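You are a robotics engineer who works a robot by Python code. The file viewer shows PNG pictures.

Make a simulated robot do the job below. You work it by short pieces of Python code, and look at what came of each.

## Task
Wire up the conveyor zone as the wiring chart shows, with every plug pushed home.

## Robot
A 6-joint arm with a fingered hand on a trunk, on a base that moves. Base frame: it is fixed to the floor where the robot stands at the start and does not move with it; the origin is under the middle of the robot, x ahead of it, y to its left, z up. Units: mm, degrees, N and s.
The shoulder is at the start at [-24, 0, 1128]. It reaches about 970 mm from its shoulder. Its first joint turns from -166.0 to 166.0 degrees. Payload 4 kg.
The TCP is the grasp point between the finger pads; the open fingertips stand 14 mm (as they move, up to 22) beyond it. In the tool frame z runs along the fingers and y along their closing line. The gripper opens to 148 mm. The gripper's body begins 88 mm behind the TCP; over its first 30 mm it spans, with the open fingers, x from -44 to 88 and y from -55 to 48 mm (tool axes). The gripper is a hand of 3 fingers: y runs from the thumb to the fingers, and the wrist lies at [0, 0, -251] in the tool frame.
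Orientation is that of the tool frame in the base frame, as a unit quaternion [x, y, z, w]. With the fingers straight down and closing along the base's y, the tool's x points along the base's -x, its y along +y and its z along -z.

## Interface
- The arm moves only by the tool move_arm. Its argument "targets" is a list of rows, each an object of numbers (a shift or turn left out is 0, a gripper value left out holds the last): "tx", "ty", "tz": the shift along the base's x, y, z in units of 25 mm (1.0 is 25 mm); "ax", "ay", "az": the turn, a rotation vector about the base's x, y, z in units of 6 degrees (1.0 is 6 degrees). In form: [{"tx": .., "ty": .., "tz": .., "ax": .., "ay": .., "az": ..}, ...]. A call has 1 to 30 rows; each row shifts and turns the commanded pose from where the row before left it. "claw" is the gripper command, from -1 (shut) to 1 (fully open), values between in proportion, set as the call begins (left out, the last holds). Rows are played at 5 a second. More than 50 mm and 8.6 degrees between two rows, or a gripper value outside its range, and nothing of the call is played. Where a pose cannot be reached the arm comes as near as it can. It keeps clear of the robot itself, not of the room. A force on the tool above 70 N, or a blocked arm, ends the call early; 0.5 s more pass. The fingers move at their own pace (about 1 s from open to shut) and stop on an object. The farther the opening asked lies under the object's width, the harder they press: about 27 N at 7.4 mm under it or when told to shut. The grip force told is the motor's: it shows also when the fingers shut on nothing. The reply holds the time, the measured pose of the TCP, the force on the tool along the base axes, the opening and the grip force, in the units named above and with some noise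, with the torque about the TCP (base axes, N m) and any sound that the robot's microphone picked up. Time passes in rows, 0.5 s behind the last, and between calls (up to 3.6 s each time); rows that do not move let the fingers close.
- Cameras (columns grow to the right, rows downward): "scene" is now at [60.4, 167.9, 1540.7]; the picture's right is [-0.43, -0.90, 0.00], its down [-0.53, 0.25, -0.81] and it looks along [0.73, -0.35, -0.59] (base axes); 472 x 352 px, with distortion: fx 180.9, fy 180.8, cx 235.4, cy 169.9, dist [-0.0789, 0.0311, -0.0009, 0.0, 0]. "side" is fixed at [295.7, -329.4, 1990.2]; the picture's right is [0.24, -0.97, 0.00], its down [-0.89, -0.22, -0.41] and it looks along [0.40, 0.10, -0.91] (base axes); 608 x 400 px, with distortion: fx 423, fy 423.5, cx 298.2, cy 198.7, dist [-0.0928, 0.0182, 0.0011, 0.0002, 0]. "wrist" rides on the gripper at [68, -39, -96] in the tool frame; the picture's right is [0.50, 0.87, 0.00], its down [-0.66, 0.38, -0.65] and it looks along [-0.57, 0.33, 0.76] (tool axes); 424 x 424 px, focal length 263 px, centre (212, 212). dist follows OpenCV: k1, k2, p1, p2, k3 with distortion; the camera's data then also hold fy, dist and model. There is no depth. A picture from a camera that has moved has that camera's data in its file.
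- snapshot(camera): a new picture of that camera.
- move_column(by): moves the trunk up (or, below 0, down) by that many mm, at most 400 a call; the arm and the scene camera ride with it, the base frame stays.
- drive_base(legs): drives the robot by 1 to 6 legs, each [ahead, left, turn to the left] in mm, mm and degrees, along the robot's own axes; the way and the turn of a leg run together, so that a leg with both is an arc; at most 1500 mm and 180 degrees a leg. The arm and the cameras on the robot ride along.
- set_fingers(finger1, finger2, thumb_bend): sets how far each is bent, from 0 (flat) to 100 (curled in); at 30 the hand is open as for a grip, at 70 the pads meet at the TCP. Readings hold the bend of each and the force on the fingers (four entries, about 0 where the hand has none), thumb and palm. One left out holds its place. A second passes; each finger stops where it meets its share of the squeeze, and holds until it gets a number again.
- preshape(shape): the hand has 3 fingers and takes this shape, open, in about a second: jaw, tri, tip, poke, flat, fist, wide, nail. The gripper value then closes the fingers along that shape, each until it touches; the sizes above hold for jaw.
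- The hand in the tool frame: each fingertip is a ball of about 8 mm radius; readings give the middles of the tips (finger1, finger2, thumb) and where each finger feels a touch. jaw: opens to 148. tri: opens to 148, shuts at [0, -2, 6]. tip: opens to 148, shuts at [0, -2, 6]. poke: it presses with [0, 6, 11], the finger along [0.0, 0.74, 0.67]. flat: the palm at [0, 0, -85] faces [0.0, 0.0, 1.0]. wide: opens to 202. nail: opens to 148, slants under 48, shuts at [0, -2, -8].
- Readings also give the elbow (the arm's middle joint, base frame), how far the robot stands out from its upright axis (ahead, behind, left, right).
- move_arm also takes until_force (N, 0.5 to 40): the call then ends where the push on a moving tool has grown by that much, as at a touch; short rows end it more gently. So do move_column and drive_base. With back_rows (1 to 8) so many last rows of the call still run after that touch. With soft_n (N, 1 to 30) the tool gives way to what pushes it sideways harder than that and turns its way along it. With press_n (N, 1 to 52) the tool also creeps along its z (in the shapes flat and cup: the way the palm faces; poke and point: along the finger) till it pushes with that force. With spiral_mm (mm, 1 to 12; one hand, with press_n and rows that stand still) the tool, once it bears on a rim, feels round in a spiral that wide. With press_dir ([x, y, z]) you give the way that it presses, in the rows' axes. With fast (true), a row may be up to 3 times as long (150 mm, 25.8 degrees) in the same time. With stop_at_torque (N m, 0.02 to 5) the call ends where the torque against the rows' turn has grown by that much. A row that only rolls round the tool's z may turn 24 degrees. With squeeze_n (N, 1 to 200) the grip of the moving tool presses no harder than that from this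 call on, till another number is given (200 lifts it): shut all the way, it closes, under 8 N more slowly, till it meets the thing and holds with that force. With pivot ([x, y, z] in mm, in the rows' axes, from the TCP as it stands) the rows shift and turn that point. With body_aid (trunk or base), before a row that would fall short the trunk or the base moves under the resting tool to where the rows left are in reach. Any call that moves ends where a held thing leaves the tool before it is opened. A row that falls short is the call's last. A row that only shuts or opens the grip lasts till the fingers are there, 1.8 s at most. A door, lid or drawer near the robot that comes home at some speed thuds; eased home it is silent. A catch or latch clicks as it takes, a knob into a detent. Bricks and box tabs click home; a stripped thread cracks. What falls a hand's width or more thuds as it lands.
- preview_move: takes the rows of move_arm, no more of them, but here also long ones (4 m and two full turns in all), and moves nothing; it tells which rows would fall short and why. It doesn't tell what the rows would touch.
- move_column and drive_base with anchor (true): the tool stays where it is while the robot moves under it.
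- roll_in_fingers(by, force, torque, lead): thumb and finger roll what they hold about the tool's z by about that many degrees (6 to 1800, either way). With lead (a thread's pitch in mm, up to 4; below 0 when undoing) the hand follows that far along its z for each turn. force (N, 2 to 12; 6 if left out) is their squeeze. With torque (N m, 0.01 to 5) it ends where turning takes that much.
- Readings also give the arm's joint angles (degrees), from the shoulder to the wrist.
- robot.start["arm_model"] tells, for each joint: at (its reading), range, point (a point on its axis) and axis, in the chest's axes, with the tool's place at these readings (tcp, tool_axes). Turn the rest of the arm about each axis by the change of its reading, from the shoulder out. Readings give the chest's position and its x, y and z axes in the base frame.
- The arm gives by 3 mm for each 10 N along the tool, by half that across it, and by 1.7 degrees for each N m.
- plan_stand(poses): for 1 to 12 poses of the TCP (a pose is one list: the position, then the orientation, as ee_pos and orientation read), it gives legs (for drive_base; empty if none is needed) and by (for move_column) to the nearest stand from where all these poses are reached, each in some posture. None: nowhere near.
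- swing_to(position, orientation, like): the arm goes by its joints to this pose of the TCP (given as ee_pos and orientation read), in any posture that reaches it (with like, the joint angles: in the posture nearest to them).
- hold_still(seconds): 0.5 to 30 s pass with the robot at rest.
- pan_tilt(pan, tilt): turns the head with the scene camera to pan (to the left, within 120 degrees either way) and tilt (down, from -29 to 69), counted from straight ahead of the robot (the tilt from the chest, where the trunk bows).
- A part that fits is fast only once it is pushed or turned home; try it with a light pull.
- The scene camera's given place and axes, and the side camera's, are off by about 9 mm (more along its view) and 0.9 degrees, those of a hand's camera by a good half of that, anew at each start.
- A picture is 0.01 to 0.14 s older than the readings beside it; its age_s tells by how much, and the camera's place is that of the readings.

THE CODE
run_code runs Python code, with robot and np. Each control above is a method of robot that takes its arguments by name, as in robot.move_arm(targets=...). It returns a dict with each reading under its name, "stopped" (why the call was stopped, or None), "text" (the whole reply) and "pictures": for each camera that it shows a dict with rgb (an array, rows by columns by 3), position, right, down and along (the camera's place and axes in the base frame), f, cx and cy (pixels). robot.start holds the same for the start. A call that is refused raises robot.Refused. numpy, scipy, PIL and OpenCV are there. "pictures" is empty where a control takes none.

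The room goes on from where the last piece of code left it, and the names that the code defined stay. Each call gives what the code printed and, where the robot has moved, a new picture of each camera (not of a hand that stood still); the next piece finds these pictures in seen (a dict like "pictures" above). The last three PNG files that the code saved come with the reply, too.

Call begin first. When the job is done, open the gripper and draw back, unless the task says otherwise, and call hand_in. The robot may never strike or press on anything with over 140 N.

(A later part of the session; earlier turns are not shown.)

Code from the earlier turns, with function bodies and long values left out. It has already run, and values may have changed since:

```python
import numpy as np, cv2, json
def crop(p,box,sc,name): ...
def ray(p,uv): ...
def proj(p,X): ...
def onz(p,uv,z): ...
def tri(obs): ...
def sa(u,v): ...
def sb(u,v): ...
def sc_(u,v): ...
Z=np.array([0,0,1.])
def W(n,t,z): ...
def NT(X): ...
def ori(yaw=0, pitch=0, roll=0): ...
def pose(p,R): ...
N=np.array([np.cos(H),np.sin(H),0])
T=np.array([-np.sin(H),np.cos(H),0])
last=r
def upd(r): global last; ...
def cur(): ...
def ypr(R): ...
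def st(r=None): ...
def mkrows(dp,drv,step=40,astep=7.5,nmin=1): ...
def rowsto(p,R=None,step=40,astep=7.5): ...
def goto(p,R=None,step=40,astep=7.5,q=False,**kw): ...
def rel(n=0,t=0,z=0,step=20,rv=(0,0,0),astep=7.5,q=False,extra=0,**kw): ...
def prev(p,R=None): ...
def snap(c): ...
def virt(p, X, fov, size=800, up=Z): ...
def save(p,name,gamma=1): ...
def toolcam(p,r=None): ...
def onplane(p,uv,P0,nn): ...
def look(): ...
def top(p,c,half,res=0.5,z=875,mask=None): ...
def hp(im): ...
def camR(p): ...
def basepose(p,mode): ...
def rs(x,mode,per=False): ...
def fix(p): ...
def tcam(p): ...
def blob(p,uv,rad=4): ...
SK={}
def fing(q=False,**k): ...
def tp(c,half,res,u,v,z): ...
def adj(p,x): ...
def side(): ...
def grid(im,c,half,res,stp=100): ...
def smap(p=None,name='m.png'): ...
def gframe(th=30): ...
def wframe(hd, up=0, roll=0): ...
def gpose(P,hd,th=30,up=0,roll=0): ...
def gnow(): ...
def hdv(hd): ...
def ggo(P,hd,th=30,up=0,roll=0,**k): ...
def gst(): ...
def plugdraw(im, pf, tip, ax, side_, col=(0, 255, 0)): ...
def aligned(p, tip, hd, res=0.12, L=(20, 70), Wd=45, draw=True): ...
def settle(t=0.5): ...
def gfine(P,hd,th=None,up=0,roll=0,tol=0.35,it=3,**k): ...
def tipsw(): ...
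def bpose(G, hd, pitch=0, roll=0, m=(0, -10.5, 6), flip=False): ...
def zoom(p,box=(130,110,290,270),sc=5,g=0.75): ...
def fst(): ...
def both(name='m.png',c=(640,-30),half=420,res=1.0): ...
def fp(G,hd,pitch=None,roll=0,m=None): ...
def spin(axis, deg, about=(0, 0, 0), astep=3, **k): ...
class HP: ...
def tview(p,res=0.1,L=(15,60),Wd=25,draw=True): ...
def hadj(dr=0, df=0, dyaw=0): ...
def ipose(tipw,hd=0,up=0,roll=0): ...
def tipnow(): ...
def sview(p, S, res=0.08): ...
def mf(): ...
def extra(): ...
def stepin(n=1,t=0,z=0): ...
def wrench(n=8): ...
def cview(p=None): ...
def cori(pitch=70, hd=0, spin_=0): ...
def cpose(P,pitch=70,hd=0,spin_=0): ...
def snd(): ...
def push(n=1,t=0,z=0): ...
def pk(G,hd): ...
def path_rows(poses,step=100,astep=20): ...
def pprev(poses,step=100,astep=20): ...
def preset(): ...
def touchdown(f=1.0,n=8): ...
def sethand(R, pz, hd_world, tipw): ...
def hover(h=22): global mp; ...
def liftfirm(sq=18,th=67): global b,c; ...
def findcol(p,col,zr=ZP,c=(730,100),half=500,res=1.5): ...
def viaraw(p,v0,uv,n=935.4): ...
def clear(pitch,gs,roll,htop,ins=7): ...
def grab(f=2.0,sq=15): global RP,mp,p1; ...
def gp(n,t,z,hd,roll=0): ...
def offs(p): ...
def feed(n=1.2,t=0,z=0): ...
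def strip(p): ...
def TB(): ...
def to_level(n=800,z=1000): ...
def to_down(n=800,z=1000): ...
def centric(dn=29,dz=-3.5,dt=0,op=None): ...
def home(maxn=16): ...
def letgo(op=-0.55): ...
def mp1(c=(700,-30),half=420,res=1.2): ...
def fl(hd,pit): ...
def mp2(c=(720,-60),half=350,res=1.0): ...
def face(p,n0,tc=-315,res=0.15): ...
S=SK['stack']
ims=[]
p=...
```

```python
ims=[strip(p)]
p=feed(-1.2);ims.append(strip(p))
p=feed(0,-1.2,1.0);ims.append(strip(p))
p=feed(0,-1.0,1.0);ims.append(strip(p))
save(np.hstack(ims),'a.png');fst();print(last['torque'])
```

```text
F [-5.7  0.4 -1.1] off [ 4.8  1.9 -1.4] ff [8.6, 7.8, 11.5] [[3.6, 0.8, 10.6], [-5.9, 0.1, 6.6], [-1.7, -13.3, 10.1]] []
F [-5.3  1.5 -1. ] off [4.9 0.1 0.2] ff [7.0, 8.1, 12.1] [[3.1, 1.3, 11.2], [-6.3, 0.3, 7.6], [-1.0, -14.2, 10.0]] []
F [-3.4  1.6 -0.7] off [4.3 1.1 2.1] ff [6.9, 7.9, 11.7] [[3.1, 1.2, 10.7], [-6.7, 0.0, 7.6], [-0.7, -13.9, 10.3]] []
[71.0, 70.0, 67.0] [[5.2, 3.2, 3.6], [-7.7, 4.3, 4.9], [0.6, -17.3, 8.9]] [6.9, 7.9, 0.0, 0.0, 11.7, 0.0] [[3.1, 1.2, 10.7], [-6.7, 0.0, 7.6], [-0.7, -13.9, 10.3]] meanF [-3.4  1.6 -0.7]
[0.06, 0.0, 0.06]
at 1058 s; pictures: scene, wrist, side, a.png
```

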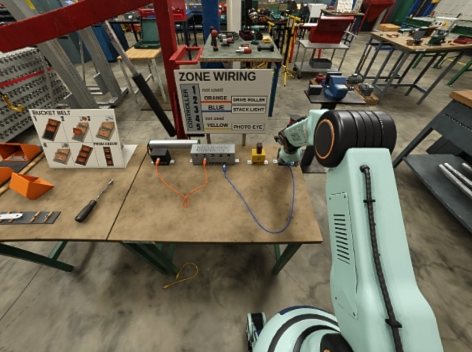

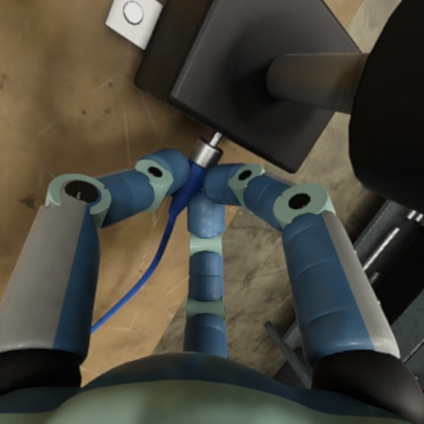

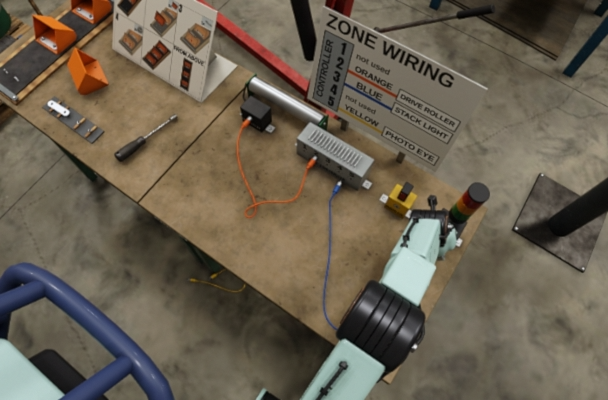

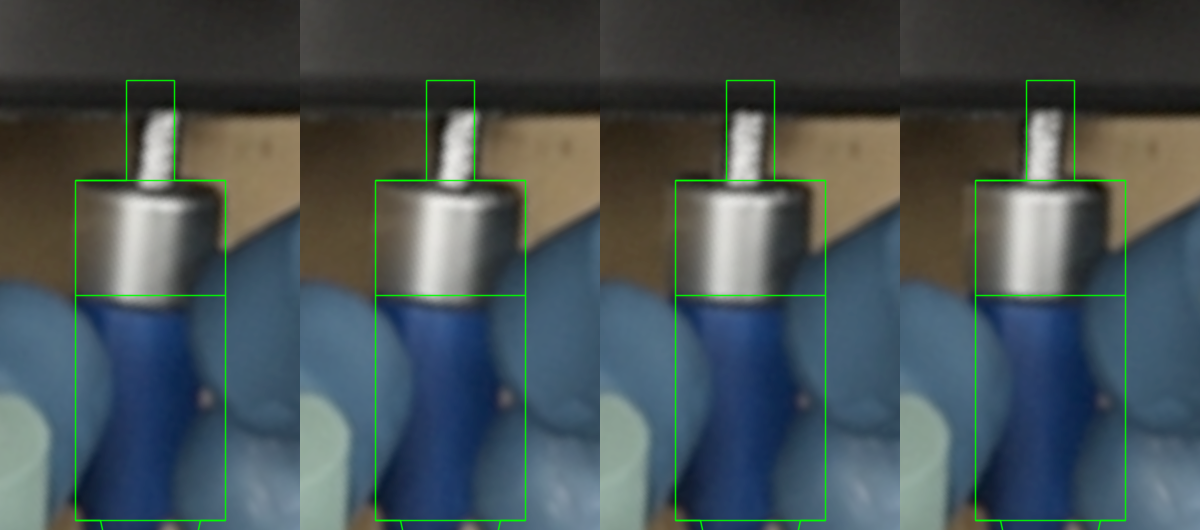

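```python
ims=[]
p=feed(0.5,0.5,1.2);ims.append(strip(p))
for i in range(5):
    p=feed(1.1);ims.append(strip(p))
    if mf()[0]<-7.5 or np.hypot(*mf()[1:])>4:break
save(np.hstack(ims[-6:]),'a.png');fst()
```

```text
F [-3.   0.3 -0.3] off [5.3 0.4 2.9] ff [7.3, 7.0, 10.4] [[2.6, -0.4, 9.0], [-6.4, -0.2, 8.4], [-1.2, -14.5, 8.8]] []
F [-4.7  1.3  0. ] off [ 5.6 -0.   3.5] ff [6.7, 7.2, 10.8] [[2.0, 0.3, 10.0], [-7.6, -0.8, 7.8], [-0.9, -14.5, 8.6]] []
F [-5.3  0.5 -0.1] off [5.7 0.2 3.6] ff [7.1, 7.2, 10.5] [[3.1, -0.7, 9.9], [-6.9, -1.6, 8.6], [-0.4, -15.0, 8.2]] []
F [-6.9  0.9  0.1] off [ 6.8 -1.5  3.4] ff [7.5, 7.1, 10.7] [[2.3, 0.2, 9.6], [-7.2, -1.8, 8.9], [-0.7, -15.9, 9.2]] []
F [-7.7  1.1  0.2] off [ 7.4 -1.8  3. ] ff [7.9, 7.2, 10.9] [[1.3, -1.0, 10.7], [-7.3, -0.9, 7.2], [-0.7, -14.7, 8.9]] []
[72.0, 70.0, 65.0] [[4.1, 2.4, 4.0], [-9.2, 3.0, 5.3], [-0.3, -19.6, 6.6]] [7.9, 7.2, 0.0, 0.1, 10.9, 0.0] [[1.3, -1.0, 10.7], [-7.3, -0.9, 7.2], [-0.7, -14.7, 8.9]] meanF [-7.7  1.1  0.2]
at 1066 s; pictures: scene, wrist, side, a.png
```

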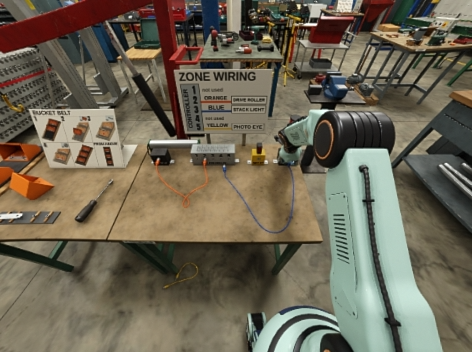

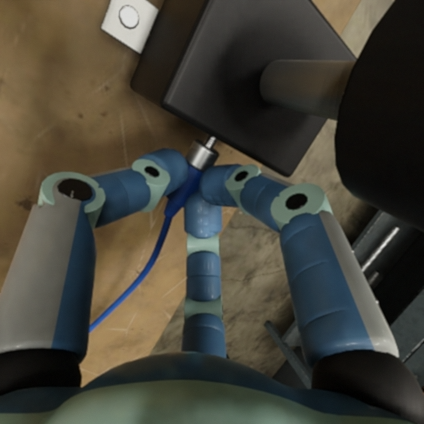

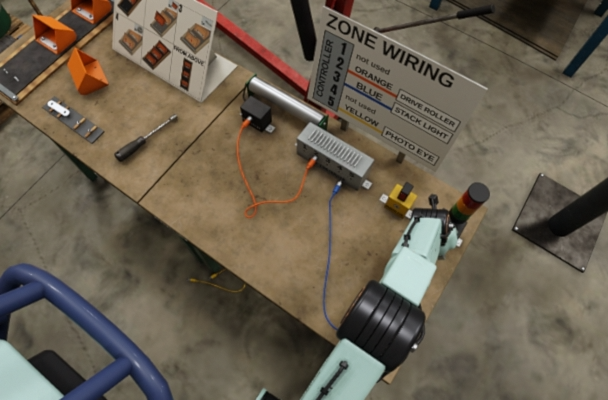

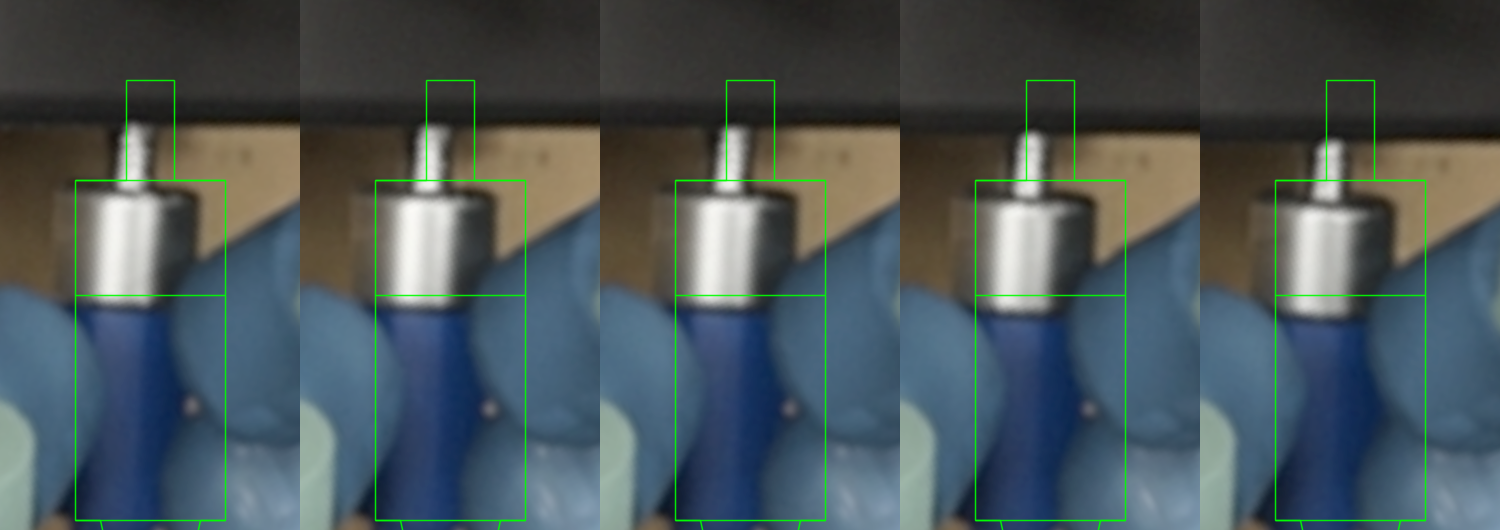

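```python
ims=[]
for i in range(3):
    p=feed(1.0,0.3);ims.append(strip(p))
    if mf()[0]<-8.8 or snd():break
for i in range(6):
    p=feed(-1.3);ims.append(strip(p))
    if mf()[0]>0.8:break
save(np.hstack(ims[:2]+ims[-4:]),'a.png');fst()
```

```text
F [-8.6  1.   0.7] off [ 8.4 -0.3  1.7] ff [8.0, 7.3, 10.8] [[2.2, -0.8, 9.8], [-7.9, -1.1, 9.8], [-0.6, -15.0, 9.3]] []
F [-8.8  1.3  1.5] off [10.3  0.2  2.6] ff [8.5, 8.0, 11.1] [[0.0, -0.5, 9.4], [-9.9, -1.6, 10.1], [-0.9, -13.3, 9.5]] []
F [-4.9  0.5  4.3] off [12.2 -1.1  4.6] ff [0.0, 7.7, 5.2] [None, [-7.6, -2.4, 10.6], [0.1, -12.7, 10.0]] []
F [-1.   1.   2.5] off [13.1  1.1  6.4] ff [0.1, 0.0, 7.0] [None, None, [-0.3, -12.3, 11.1]] ['stopped in row 4: the held thing left the tool; the commanded pose is now the measured one']
F [-1.  -0.2  3.9] off [11.4 -0.4  5.9] ff [0.1, 7.4, 0.0] [None, [-5.1, -4.1, 7.3], None] []
F [0.  0.8 3.6] off [ 9.9 -0.7  5.6] ff [0.0, 0.0, 0.0] None []
F [0.1 0.5 2.8] off [ 9.6 -0.5  4.7] ff [0.1, 0.0, 2.4] [None, None, [0.3, -12.2, 8.3]] []
F [0.1 1.5 2.1] off [ 7.9 -1.2  3.5] ff [0.1, 0.0, 3.7] [None, None, [-1.6, -11.7, 8.1]] []
F [0.1 0.9 2.4] off [ 8.5 -0.3  4.2] ff [0.0, 0.0, 3.3] [None, None, [-1.0, -11.5, 7.5]] []
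[73.0, 73.0, 66.0] [[4.4, -3.8, 2.0], [-8.5, -5.2, 0.9], [-0.5, -15.1, 4.9]] [0.0, 0.0, 0.1, 0.1, 3.3, 0.1] [None, None, [-1.0, -11.5, 7.5]] meanF [0.1 0.9 2.4]
at 1080 s; pictures: scene, wrist, side, a.png
```

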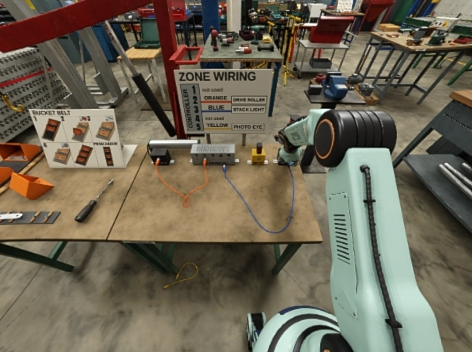

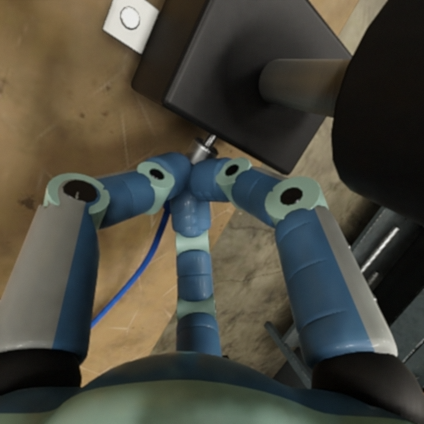

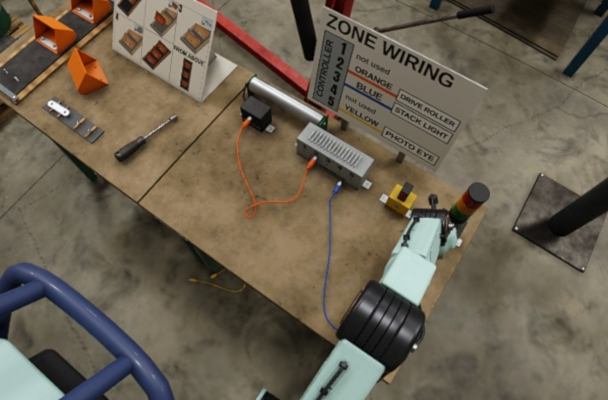

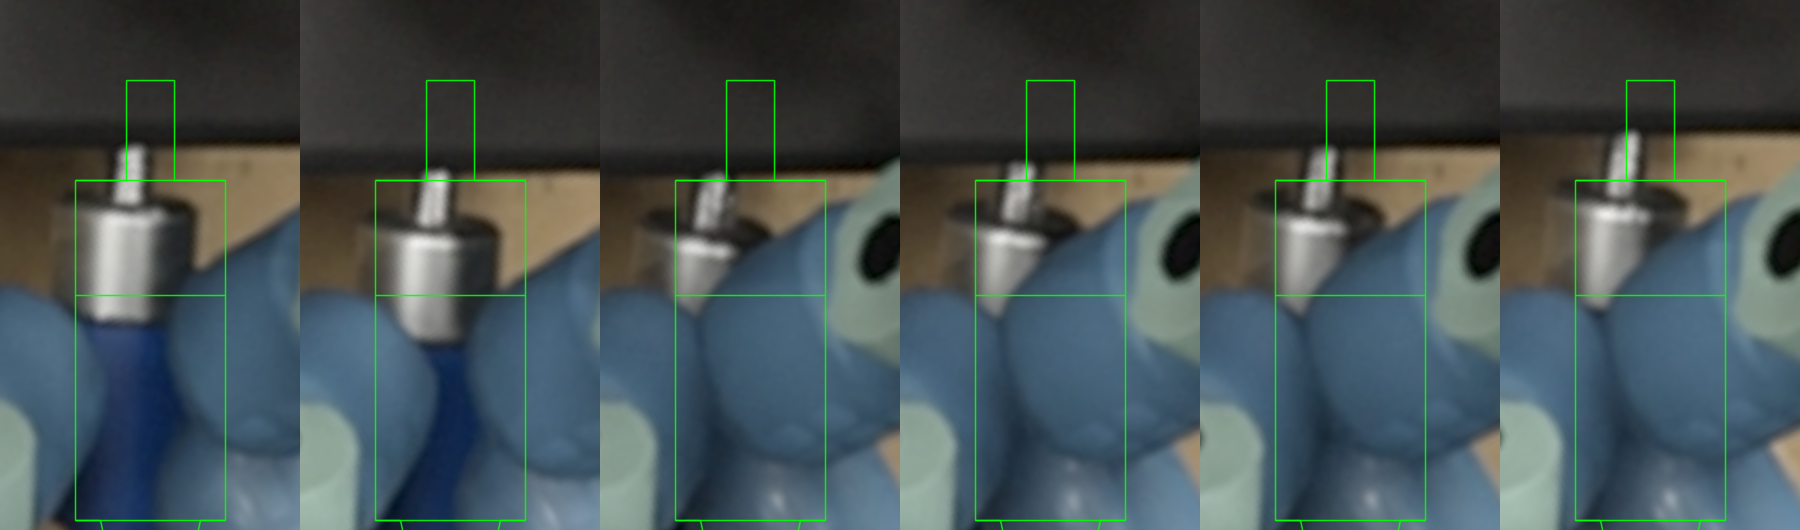

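```python
rel(n=-1,t=2,z=6,step=1.5,q=True);settle();fst()
rel(n=-12,t=3,z=14,step=4,until_force=4,q=True);settle();fst()
rel(n=-30,z=10,step=8,q=True);settle()
a=fix(look());save(np.hstack([aligned(a,S+N*5,0)[0],virt(a,S-N*25,45,750)['rgb']]),'a.png');st()
```

```text
[73.0, 73.0, 66.0] [[4.4, -3.8, 2.0], [-8.5, -5.2, 0.9], [0.0, -17.1, 7.5]] [0.0, 0.0, 0.1, 0.0, 0.0, 0.0] None meanF [ 0.1 -0.3 -0.2]
[73.0, 73.0, 66.0] [[4.4, -3.8, 2.0], [-8.5, -5.2, 0.9], [0.0, -17.1, 7.5]] [0.0, 0.1, 0.1, 0.0, 0.1, 0.1] None meanF [-0.  -0.1 -0.2]
t 1086.3 ntz [ 864.6 -314.8  954.4] ypr [-179.2  -20.9   15.8] F [ 0.2 -0.2 -0.1] Tq [-2. 32. 10.] w 0.0 gf 0.0 stop None {}
at 1086 s; pictures: scene, wrist, side, a.png
```

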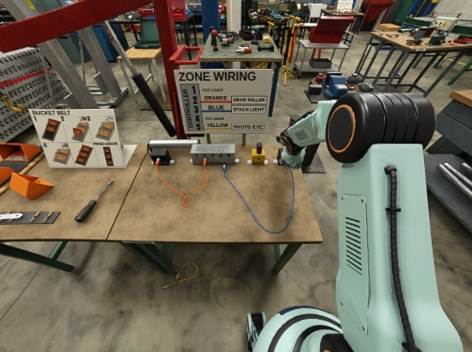

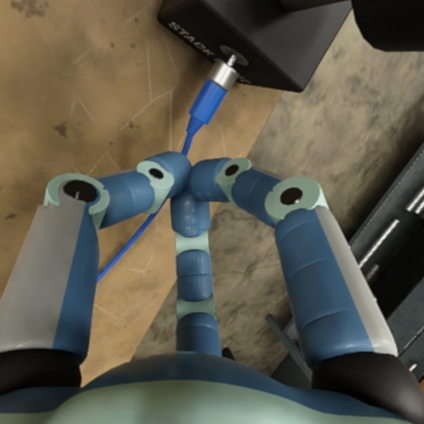

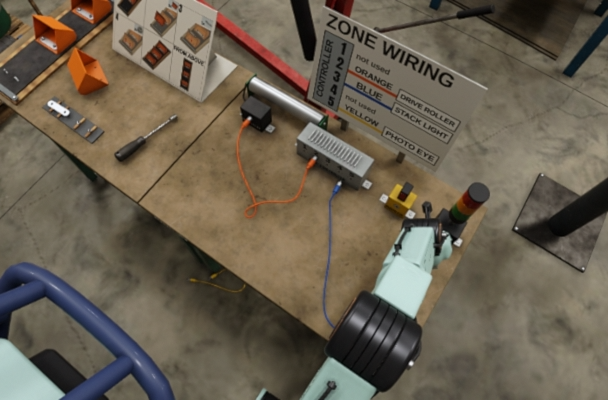

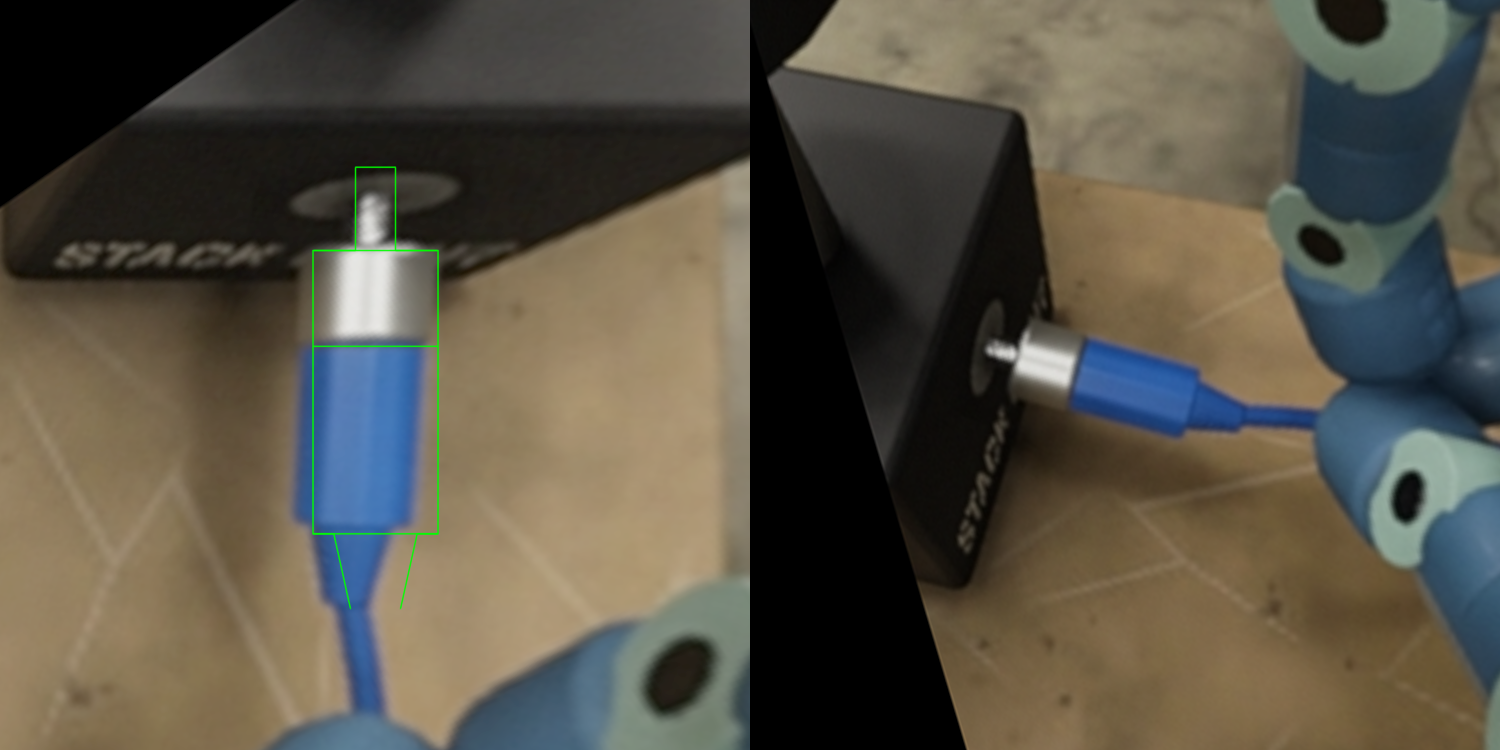

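```python
goto(W(780,-290,1000),fl(0,25),step=20,astep=4,q=True)
upd(robot.preshape(shape='tip'));upd(robot.move_arm(targets=[dict(tx=0.)]*5,claw=-0.55,squeeze_n=25));fst()
if to_level():
    goto(*cpose(S-N*75+Z*35),step=15,q=True);settle();st();print(last['joint angles'])
    a=fix(look());save(virt(a,S-N*25,45,750)['rgb'],'a.png',.7)
```

```text
[61.0, 61.0, 61.0] [[20.8, 11.8, 6.4], [-21.2, 12.2, 6.0], [-0.2, -24.7, 6.3]] [0.0, 0.0, 0.0, 0.0, 0.0, 0.0] None meanF [-0.  -0.2 -0.1]
[0.2, 34.2, 0.0, 133.1, 0.0, -62.1, 59.8]
t 1099.3 ntz [ 853.2 -314.5  947.6] ypr [-168.9  -67.5   28.2] F [ 0.5 -0.9  0.1] Tq [  6.  13. -40.] w 34.3 gf 0.0 stop None {}
[8.3, 45.6, 0.0, 120.2, -9.0, -61.3, 62.1]
at 1100 s; pictures: scene, wrist, side, a.png
```

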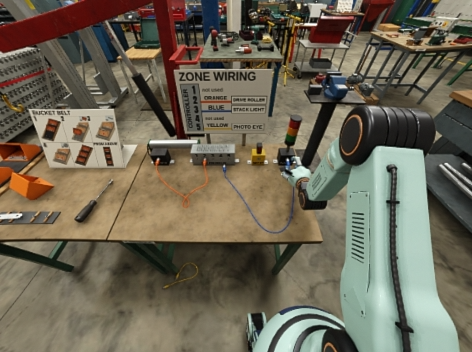

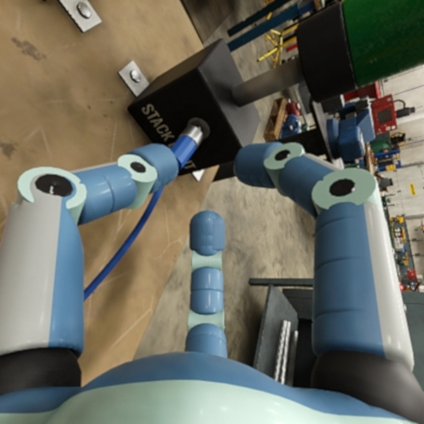

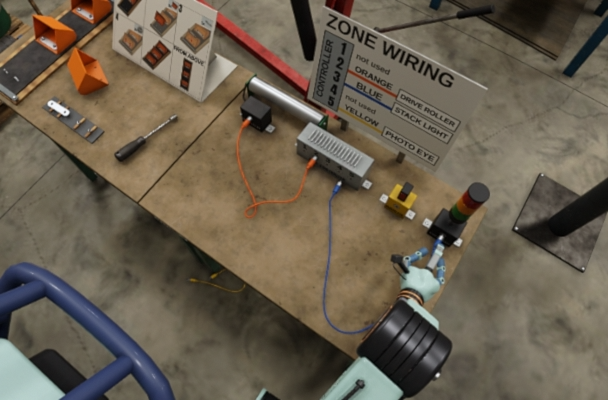

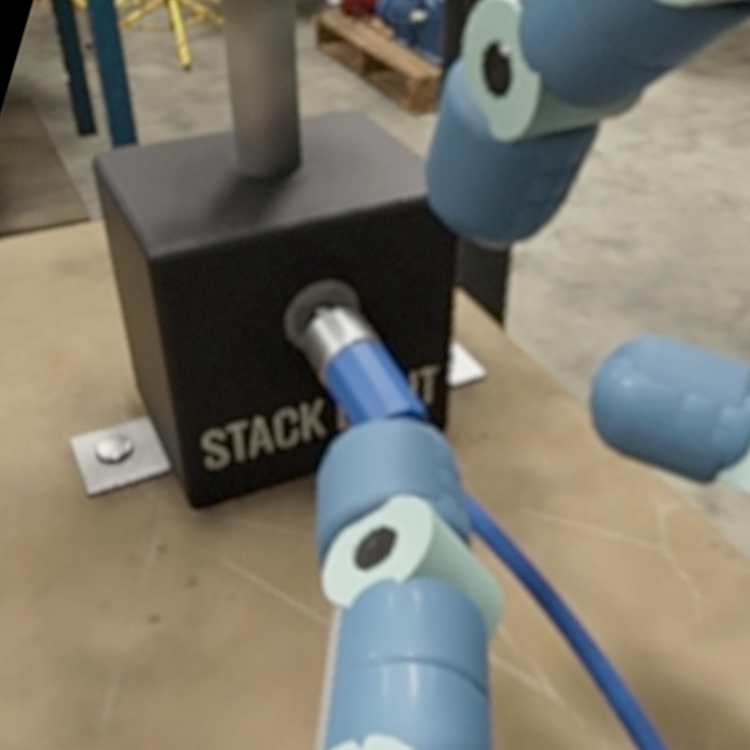

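```python
centric(31,-4)
```

```text
[61.0, 61.0, 61.0] [[20.8, 11.8, 6.4], [-21.2, 12.2, 6.0], [-0.2, -24.7, 6.3]] [0.1, 0.1, 0.0, 0.0, 0.0, 0.0] None meanF [ 0.1  0.2 -0.5]
[[ 909.7 -315.2  928.9]
 [ 896.8 -336.6  895.2]
 [ 897.1 -294.1  894.7]]
[68.0, 69.0, 67.0] [[10.4, 7.5, 5.6], [-10.4, 6.6, 4.9], [-0.7, -11.8, 5.5]] [22.0, 21.0, 0.0, 0.0, 23.1, 0.0] [[7.4, 4.3, 8.9], [-5.9, 3.6, 4.0], [0.6, -6.8, 3.7]] meanF [0.5 0.3 3. ]
24.6 [-30.5  -2.2  -3. ]
F [0.3 0.1 3.3] Q tcp [  10.  -135.6   23.3] Q about socket [  5.4 -19.4  19.2]
at 1112 s; pictures: scene, wrist, side, a.png
```

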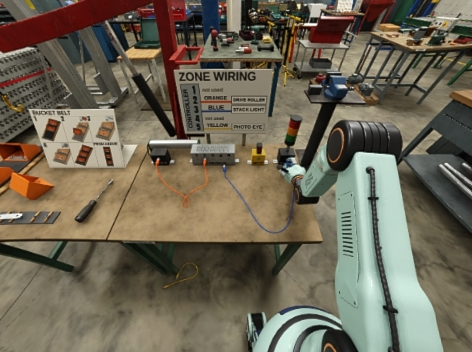

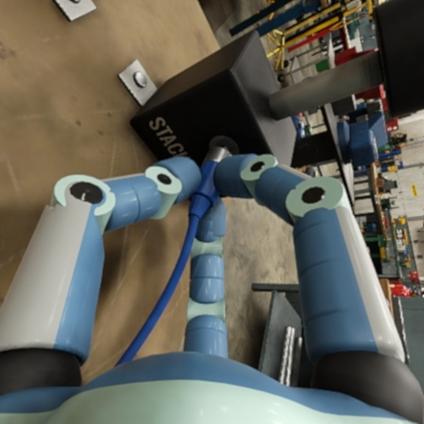

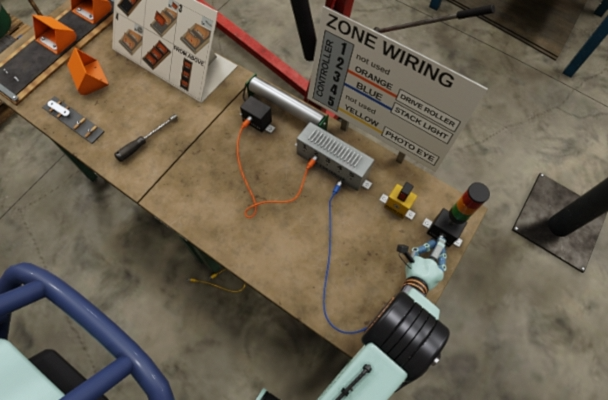

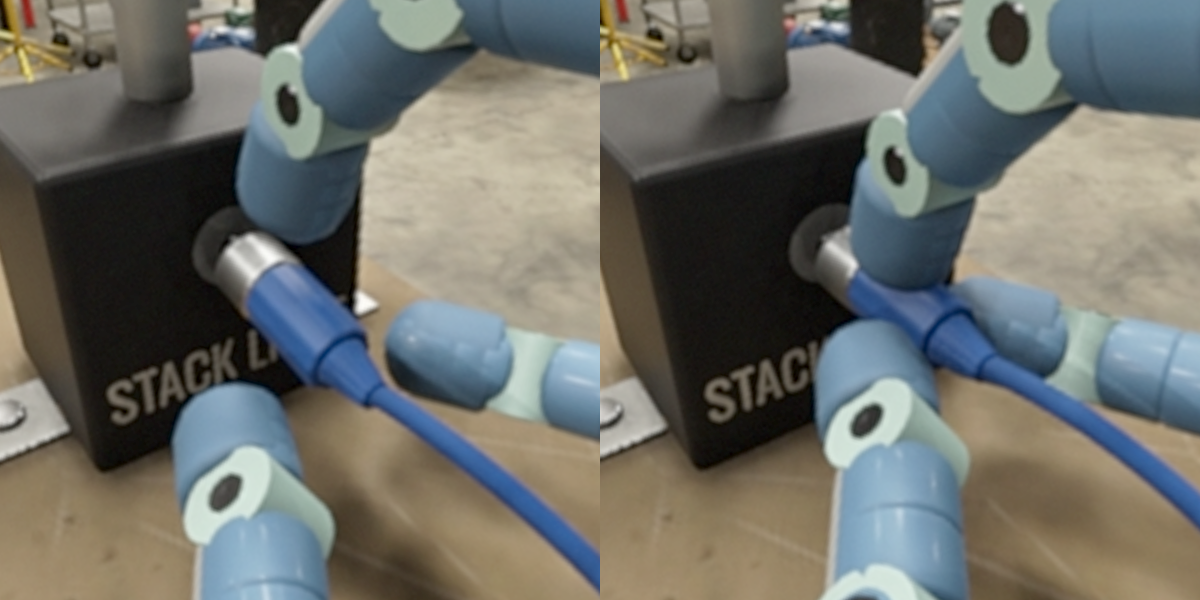

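```python
push(0,1.0,1.6);push(0,0.5,1.0)
ok=home();print(ok);wrench(2)
a=fix(look());save(virt(a,S-N*25,45,750)['rgb'],'a.png',.7)
```

```text
F [-0.  -0.9  2.4] tcp [ 898.7 -314.1  910.3] tips [ 903.4 -314.6  908.8] ff [20.9, 20.8, 23.9] []
F [ 0.2 -0.7  1.1] tcp [ 897.3 -314.4  910.1] tips [ 901.8 -314.   908.4] ff [12.7, 14.9, 17.4] []
F [-1.8 -0.3  0.3] tcp [ 897.8 -315.1  912.2] tips [ 901.9 -313.9  910.1] ff [16.7, 17.7, 22.0] []
F [-3.9  0.   1.9] tcp [ 898.2 -315.   912. ] tips [ 901.8 -314.   909.7] ff [20.7, 20.3, 25.4] []
F [-5.9 -0.5  2.4] tcp [ 899.1 -313.4  911.6] tips [ 902.5 -312.7  909.1] ff [21.6, 21.0, 25.6] []
F [-7.8 -0.4  2.6] tcp [ 899.5 -313.6  911.7] tips [ 903.  -312.9  909.2] ff [21.8, 21.1, 26.0] []
F [-8.9  0.   2.5] tcp [ 899.5 -314.1  912.9] tips [ 903.  -313.4  910.4] ff [22.4, 21.3, 26.4] []
F [-11.    0.1   2.3] tcp [ 900.3 -314.6  912.7] tips [ 903.7 -313.9  910.2] ff [22.3, 21.1, 26.8] []
F [-12.4  -0.2   2.2] tcp [ 900.5 -314.8  912.6] tips [ 903.9 -314.1  910.1] ff [22.3, 21.4, 26.9] []
F [-13.6  -0.8   2.7] tcp [ 900.8 -314.7  912.7] tips [ 904.3 -313.9  910.2] ff [22.5, 22.0, 28.0] []
F [-9.5 -1.4  2.1] tcp [ 904.1 -314.   912.6] tips [ 907.8 -313.9  910.4] ff [21.7, 22.1, 27.3] ['heard: snap']
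F [-10.2  -0.7   2.5] tcp [ 904.8 -314.3  912.6] tips [ 908.8 -313.8  910.6] ff [21.7, 21.7, 27.2] []
F [-13.4  -2.2   4.5] tcp [ 905.9 -313.2  911.4] tips [ 909.9 -312.7  909.4] ff [24.2, 22.4, 27.0] []
F [-15.   -2.1   3.1] tcp [ 906.  -313.2  911.5] tips [ 910.1 -312.7  909.5] ff [24.9, 23.3, 29.0] []
F [-14.   -2.6   2.6] tcp [ 906.  -313.2  911.5] tips [ 910.1 -312.   909.8] ff [24.3, 23.3, 28.8] []
F [-11.5  -2.4   2.1] tcp [ 905.8 -313.1  911.5] tips [ 909.6 -312.   909.7] ff [23.6, 23.7, 28.4] []
F [-7.1 -2.8  0.4] tcp [ 905.7 -313.1  911.5] tips [ 910.1 -311.9  909.6] ff [21.3, 23.6, 27.8] []
F [-5.1 -2.4  1.9] tcp [ 905.5 -313.1  911.4] tips [ 910.  -312.3  909.8] ff [21.8, 23.2, 27.2] []
F [-0.8 -2.6  2.1] tcp [ 905.2 -313.   911.2] tips [ 910.  -312.5  909.9] ff [20.9, 22.7, 25.7] []
F [ 1.4 -2.7  2.1] tcp [ 904.6 -313.1  912.3] tips [ 909.4 -312.6  911. ] ff [20.4, 22.2, 25.2] []
F [ 4.  -1.9  1.8] tcp [ 904.5 -313.   912.3] tips [ 909.3 -312.6  911. ] ff [19.9, 22.2, 24.7] []
F [ 0.5 -2.2  2.9] tcp [ 904.7 -313.   912.4] tips [ 909.4 -312.5  911.1] ff [21.0, 22.7, 24.8] []
True
F [ 0.3 -2.4  2.6] Q tcp [ -4.6 -98.4 -45. ] Q about socket [  4.  -23.5  21.9]
at 1142 s; pictures: scene, wrist, side, a.png
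```

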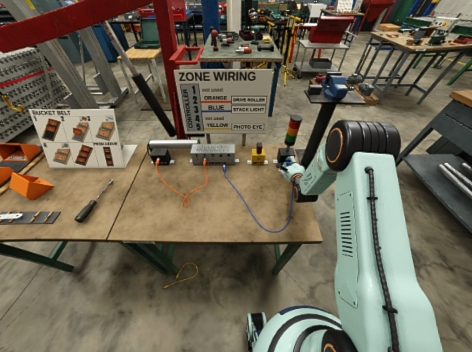

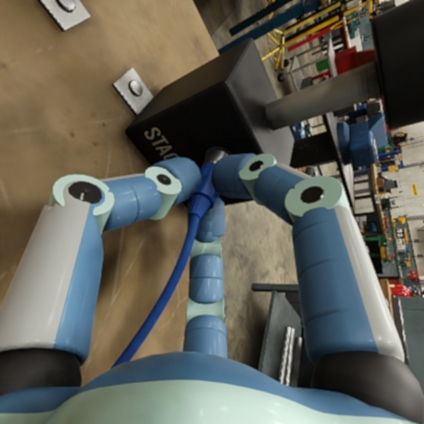

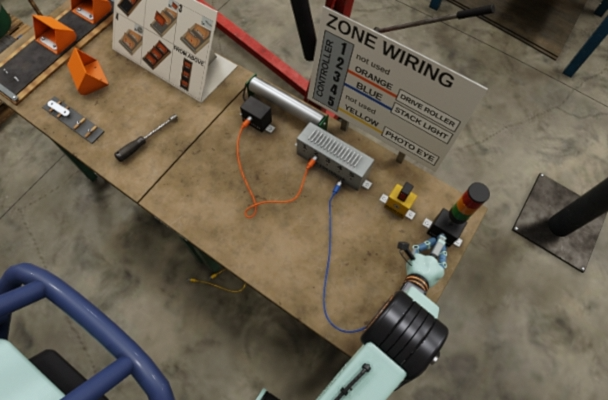

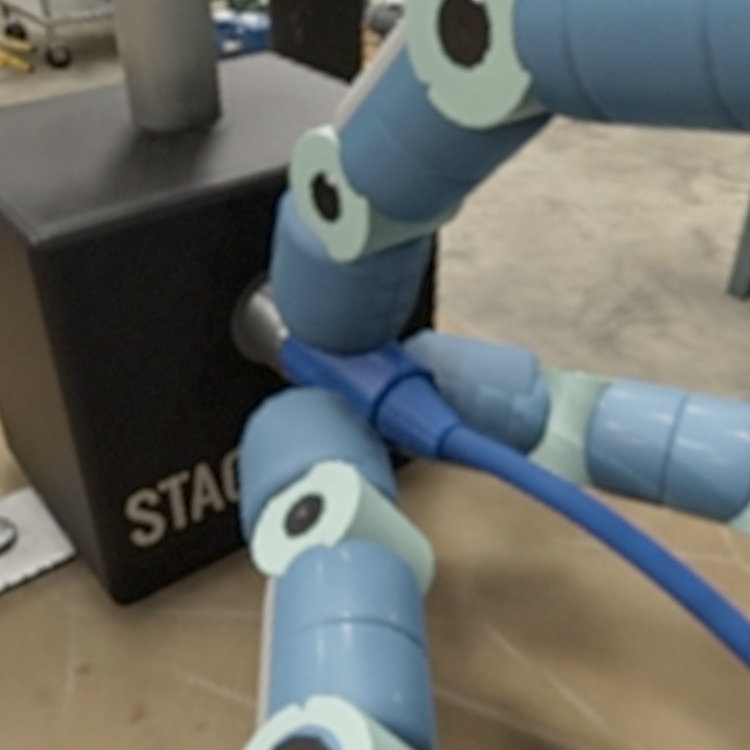

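```python
def seat(F=14):
    for i in range(10):
        push(1.8,np.clip(mf()[1]*.25,-.6,.6),np.clip(mf()[2]*.25,-.6,.6))
        if mf()[0]<-F:break
    for i in range(10):
        push(-1.8)
        if mf()[0]>-3:break
seat();letgo();both()
```

```text
F [-3.9 -0.8  1.3] tcp [ 905.  -313.2  912.8] tips [ 909.5 -312.8  910.3] ff [20.2, 23.5, 26.3] []
F [-6.3 -0.6  0.8] tcp [ 904.8 -313.2  912.7] tips [ 908.5 -312.9  910.2] ff [20.4, 23.8, 27.1] []
F [-9.9 -0.5  1. ] tcp [ 905.  -313.3  912.8] tips [ 909.1 -312.7  910. ] ff [21.4, 24.3, 27.7] []
F [-14.6   0.2   0.9] tcp [ 905.3 -313.5  912.8] tips [ 909.4 -312.9  910. ] ff [22.3, 24.4, 28.5] []
F [-10.3  -0.5   0.6] tcp [ 905.  -313.3  912.7] tips [ 909.1 -313.   909.9] ff [21.1, 24.1, 27.5] []
F [-6.5 -0.3  0.5] tcp [ 905.  -313.4  912.6] tips [ 909.  -313.1  909.8] ff [21.2, 24.1, 27.1] []
F [-4.6 -0.5  0.6] tcp [ 904.8 -313.3  912.6] tips [ 908.9 -313.   909.8] ff [21.1, 24.0, 26.8] []
F [-1.1 -0.3 -0.1] tcp [ 904.1 -314.2  912.9] tips [ 908.3 -313.9  910.6] ff [13.2, 16.6, 19.0] []
[61.0, 61.0, 60.0] [[20.8, 12.1, 5.8], [-21.9, 12.2, 6.1], [-0.6, -25.5, 5.7]] [0.0, 0.0, 0.0, 0.0, 0.0, 0.0] None meanF [-0.3 -0.4  0.2]
[]
at 1160 s; pictures: scene, wrist, side, a.png, m.png
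```

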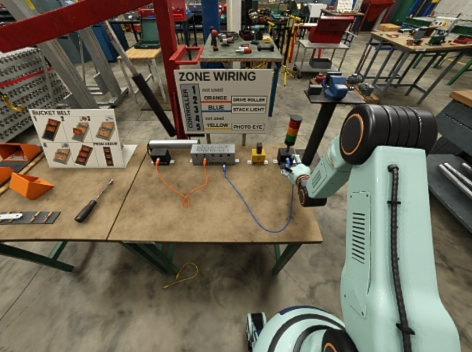

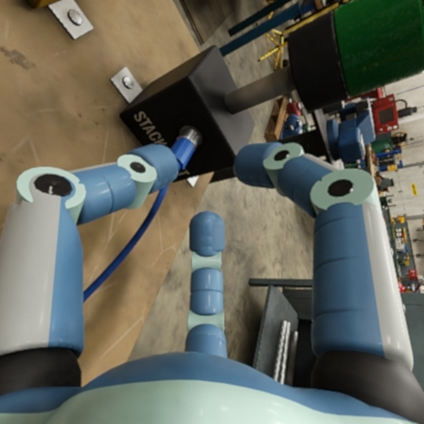

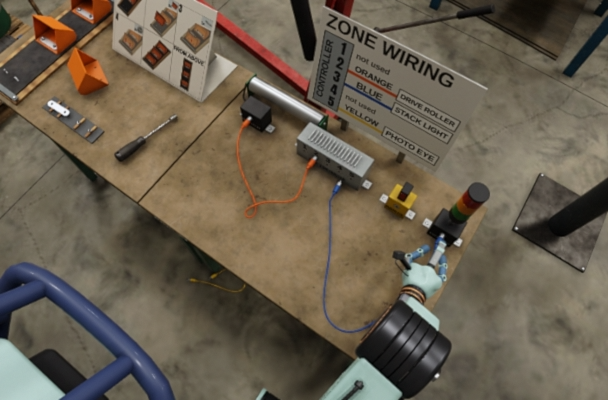

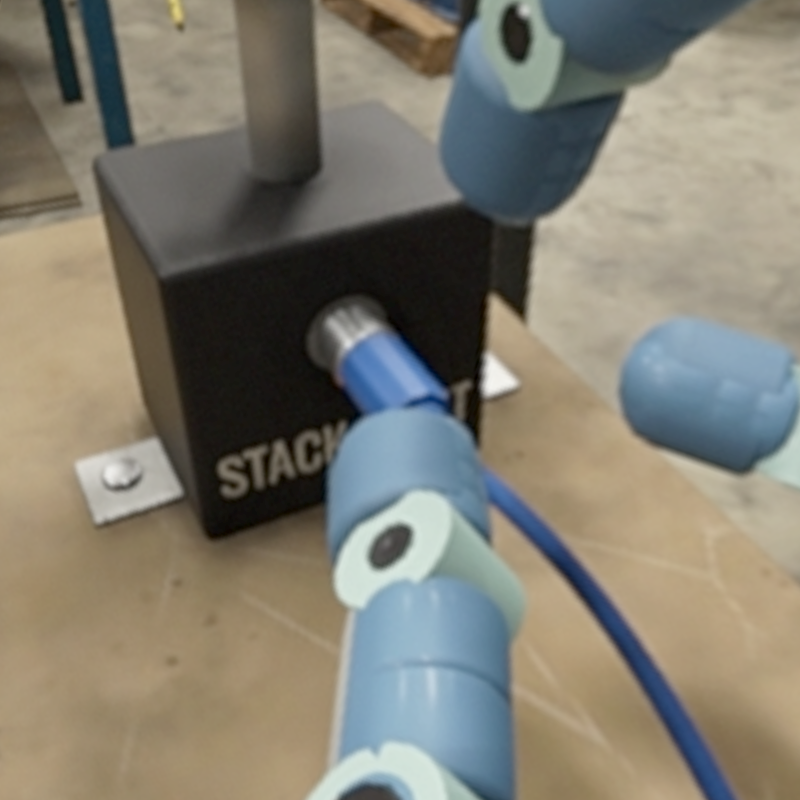

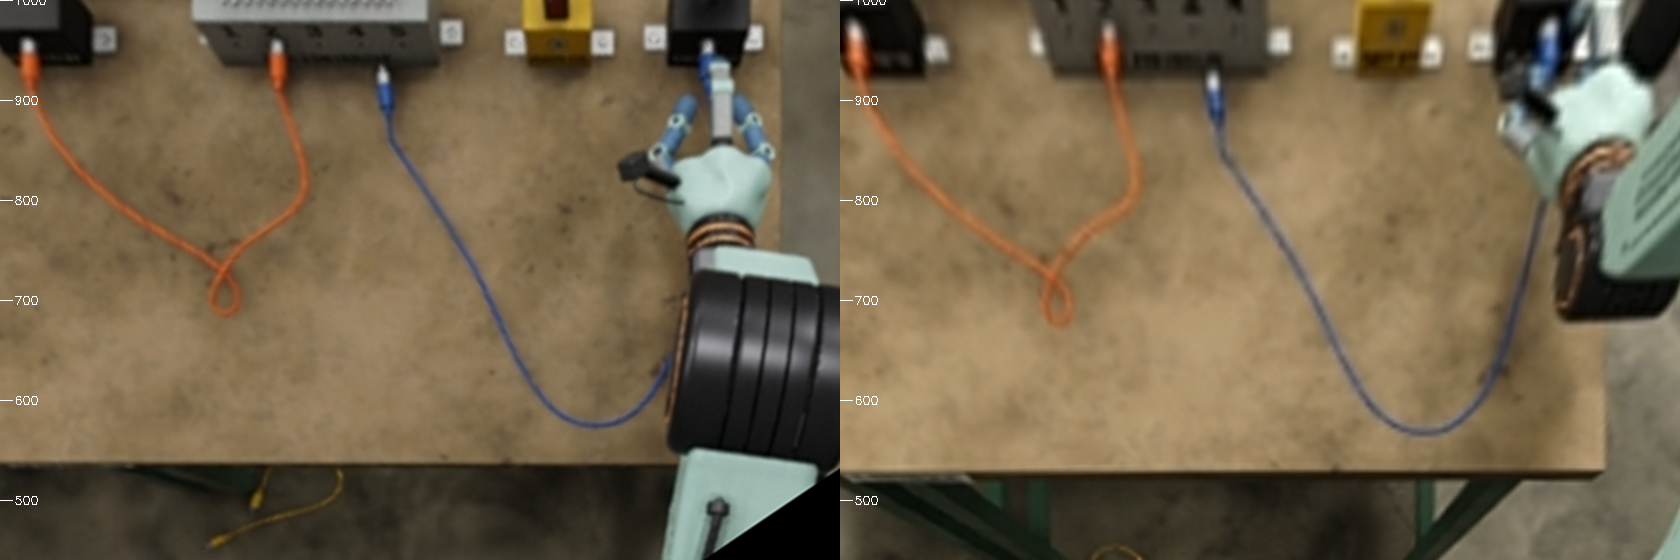

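```python
goto(W(800,TB(),1010),cori(70),step=25,q=True)
upd(robot.drive_base(legs=[[0,270,0]]));print(last['robot x, y, heading'],TB());st()
S=np.array(SK['2']);print(NT(S))
pprev([cpose(S-N*75+Z*35),cpose(S-N*25)])
goto(*cpose(S-N*75+Z*35),step=15,q=True);settle();st();print(last['joint angles'])
a=fix(look());save(virt(a,S-N*25,45,750)['rgb'],'a.png',.7)
```

```text
[218.9, -67.1, -21.4] 16.420323971803533
t 1164.7 ntz [ 798.6   14.  1012. ] ypr [-169.1  -67.2   28.2] F [ 0.2  0.4 -0.3] Tq [ 13.  -6. -20.] w 34.6 gf 0.1 stop None {}
[935.2 100.5 910.6]
3 every row is in reach
t 1167.5 ntz [854.3 100.8 945. ] ypr [-169.1  -67.2   28.2] F [0.2 0.1 0.4] Tq [-13.   6.  10.] w 34.6 gf 0.0 stop None {}
[-11.3, 46.1, 0.0, 119.0, 12.7, -60.5, 56.5]
at 1168 s; pictures: scene, wrist, side, a.png
```

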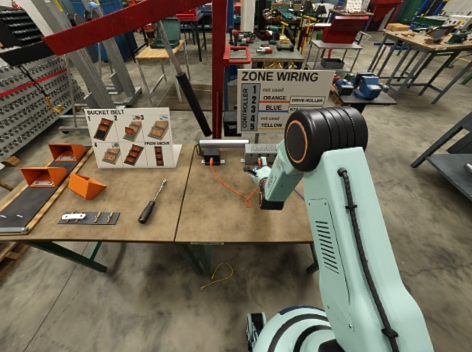

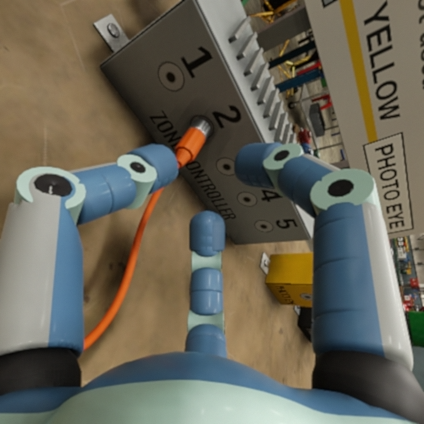

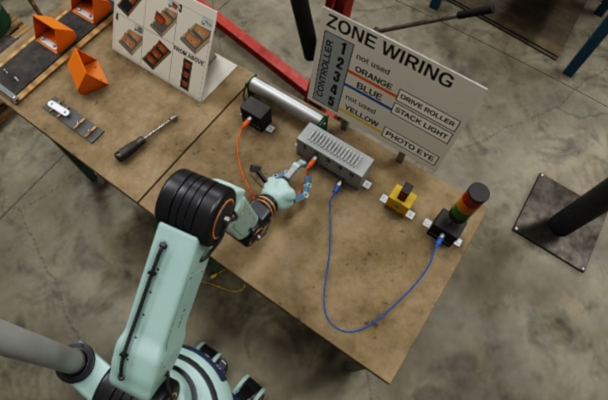

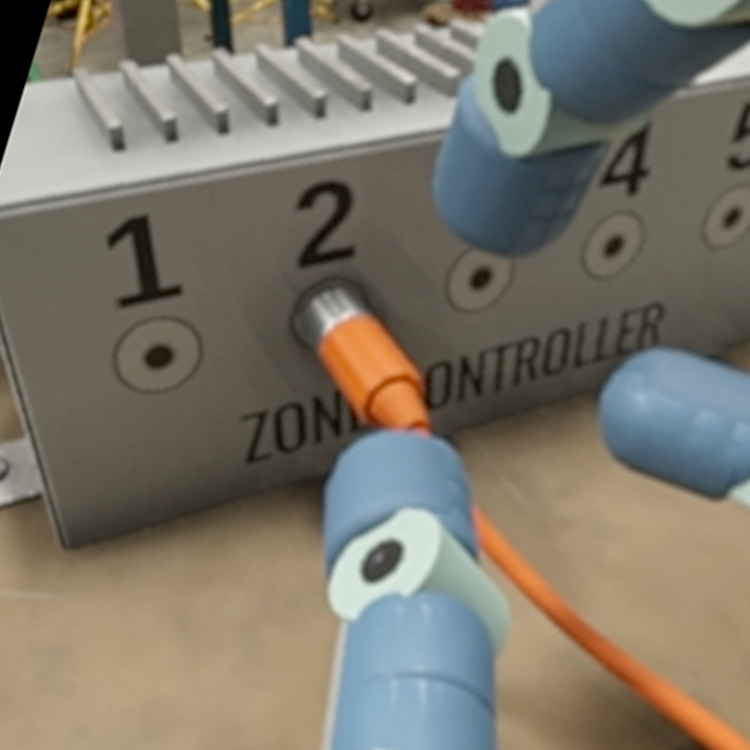

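```python
pc=a
for k in('3','5'):
    uv=proj(pc,np.array(SK[k])[None])[0];b=blob(pc,uv,3);print(k,uv,b,NT(onplane(pc,b,np.array(SK[k]),N)))
centric(25,-1.0,0.5)
```

```text
Traceback (most recent call last):
  File "code133", line 3, in <module>
    uv=proj(pc,np.array(SK[k])[None])[0];b=blob(pc,uv,3);print(k,uv,b,NT(onplane(pc,b,np.array(SK[k]),N)))
                                           ~~~~^^^^^^^^^
  File "code13", line 19, in blob
    x,y=np.round(uv).astype(int);w=g[y-rad:y+rad+1,x-rad:x+rad+1];b,a=np.unravel_index(w.argmin(),w.shape);x+=a-rad;y+=b-rad
    ^^^
TypeError: cannot unpack non-iterable numpy.int64 object
at 1168 s; pictures: none, as the robot has not moved
```

```python
for k in('3','5'):
    uv=np.ravel(proj(pc,np.array(SK[k])));b=blob(pc,uv,3);print(k,uv,b,NT(onplane(pc,b,np.array(SK[k]),N)))
centric(25,-1.0,0.5)
```

```text
3 [225.4 166.1] [226.  166.5] [935.5  60.1 910.8]
5 [262.9 225.4] [263.2 226.1] [935.2 -20.2 910.7]
[61.0, 61.0, 60.0] [[20.8, 12.1, 5.8], [-21.9, 12.2, 6.1], [-0.6, -25.5, 5.7]] [0.1, 0.0, 0.1, 0.1, 0.0, 0.0] None meanF [-0.1  0.1 -0. ]
[[918.4 101.9 933.3]
 [906.2  80.3 898.6]
 [905.4 123.5 898.2]]
[68.0, 68.0, 67.0] [[11.1, 6.1, 6.1], [-10.0, 5.9, 6.0], [-0.4, -10.8, 4.2]] [22.8, 22.1, 0.1, 0.1, 21.8, 0.1] [[7.3, 5.3, 8.5], [-5.8, 3.8, 5.4], [-1.4, -7.3, 4.1]] meanF [2.8 0.  2.9]
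25.1 [-25.3   1.3  -0.5]
F [2.8 0.2 2.8] Q tcp [  12.5 -123.9   -3.3] Q about socket [ 16.6 -36.  -12.6]
at 1179 s; pictures: scene, wrist, side, a.png
```

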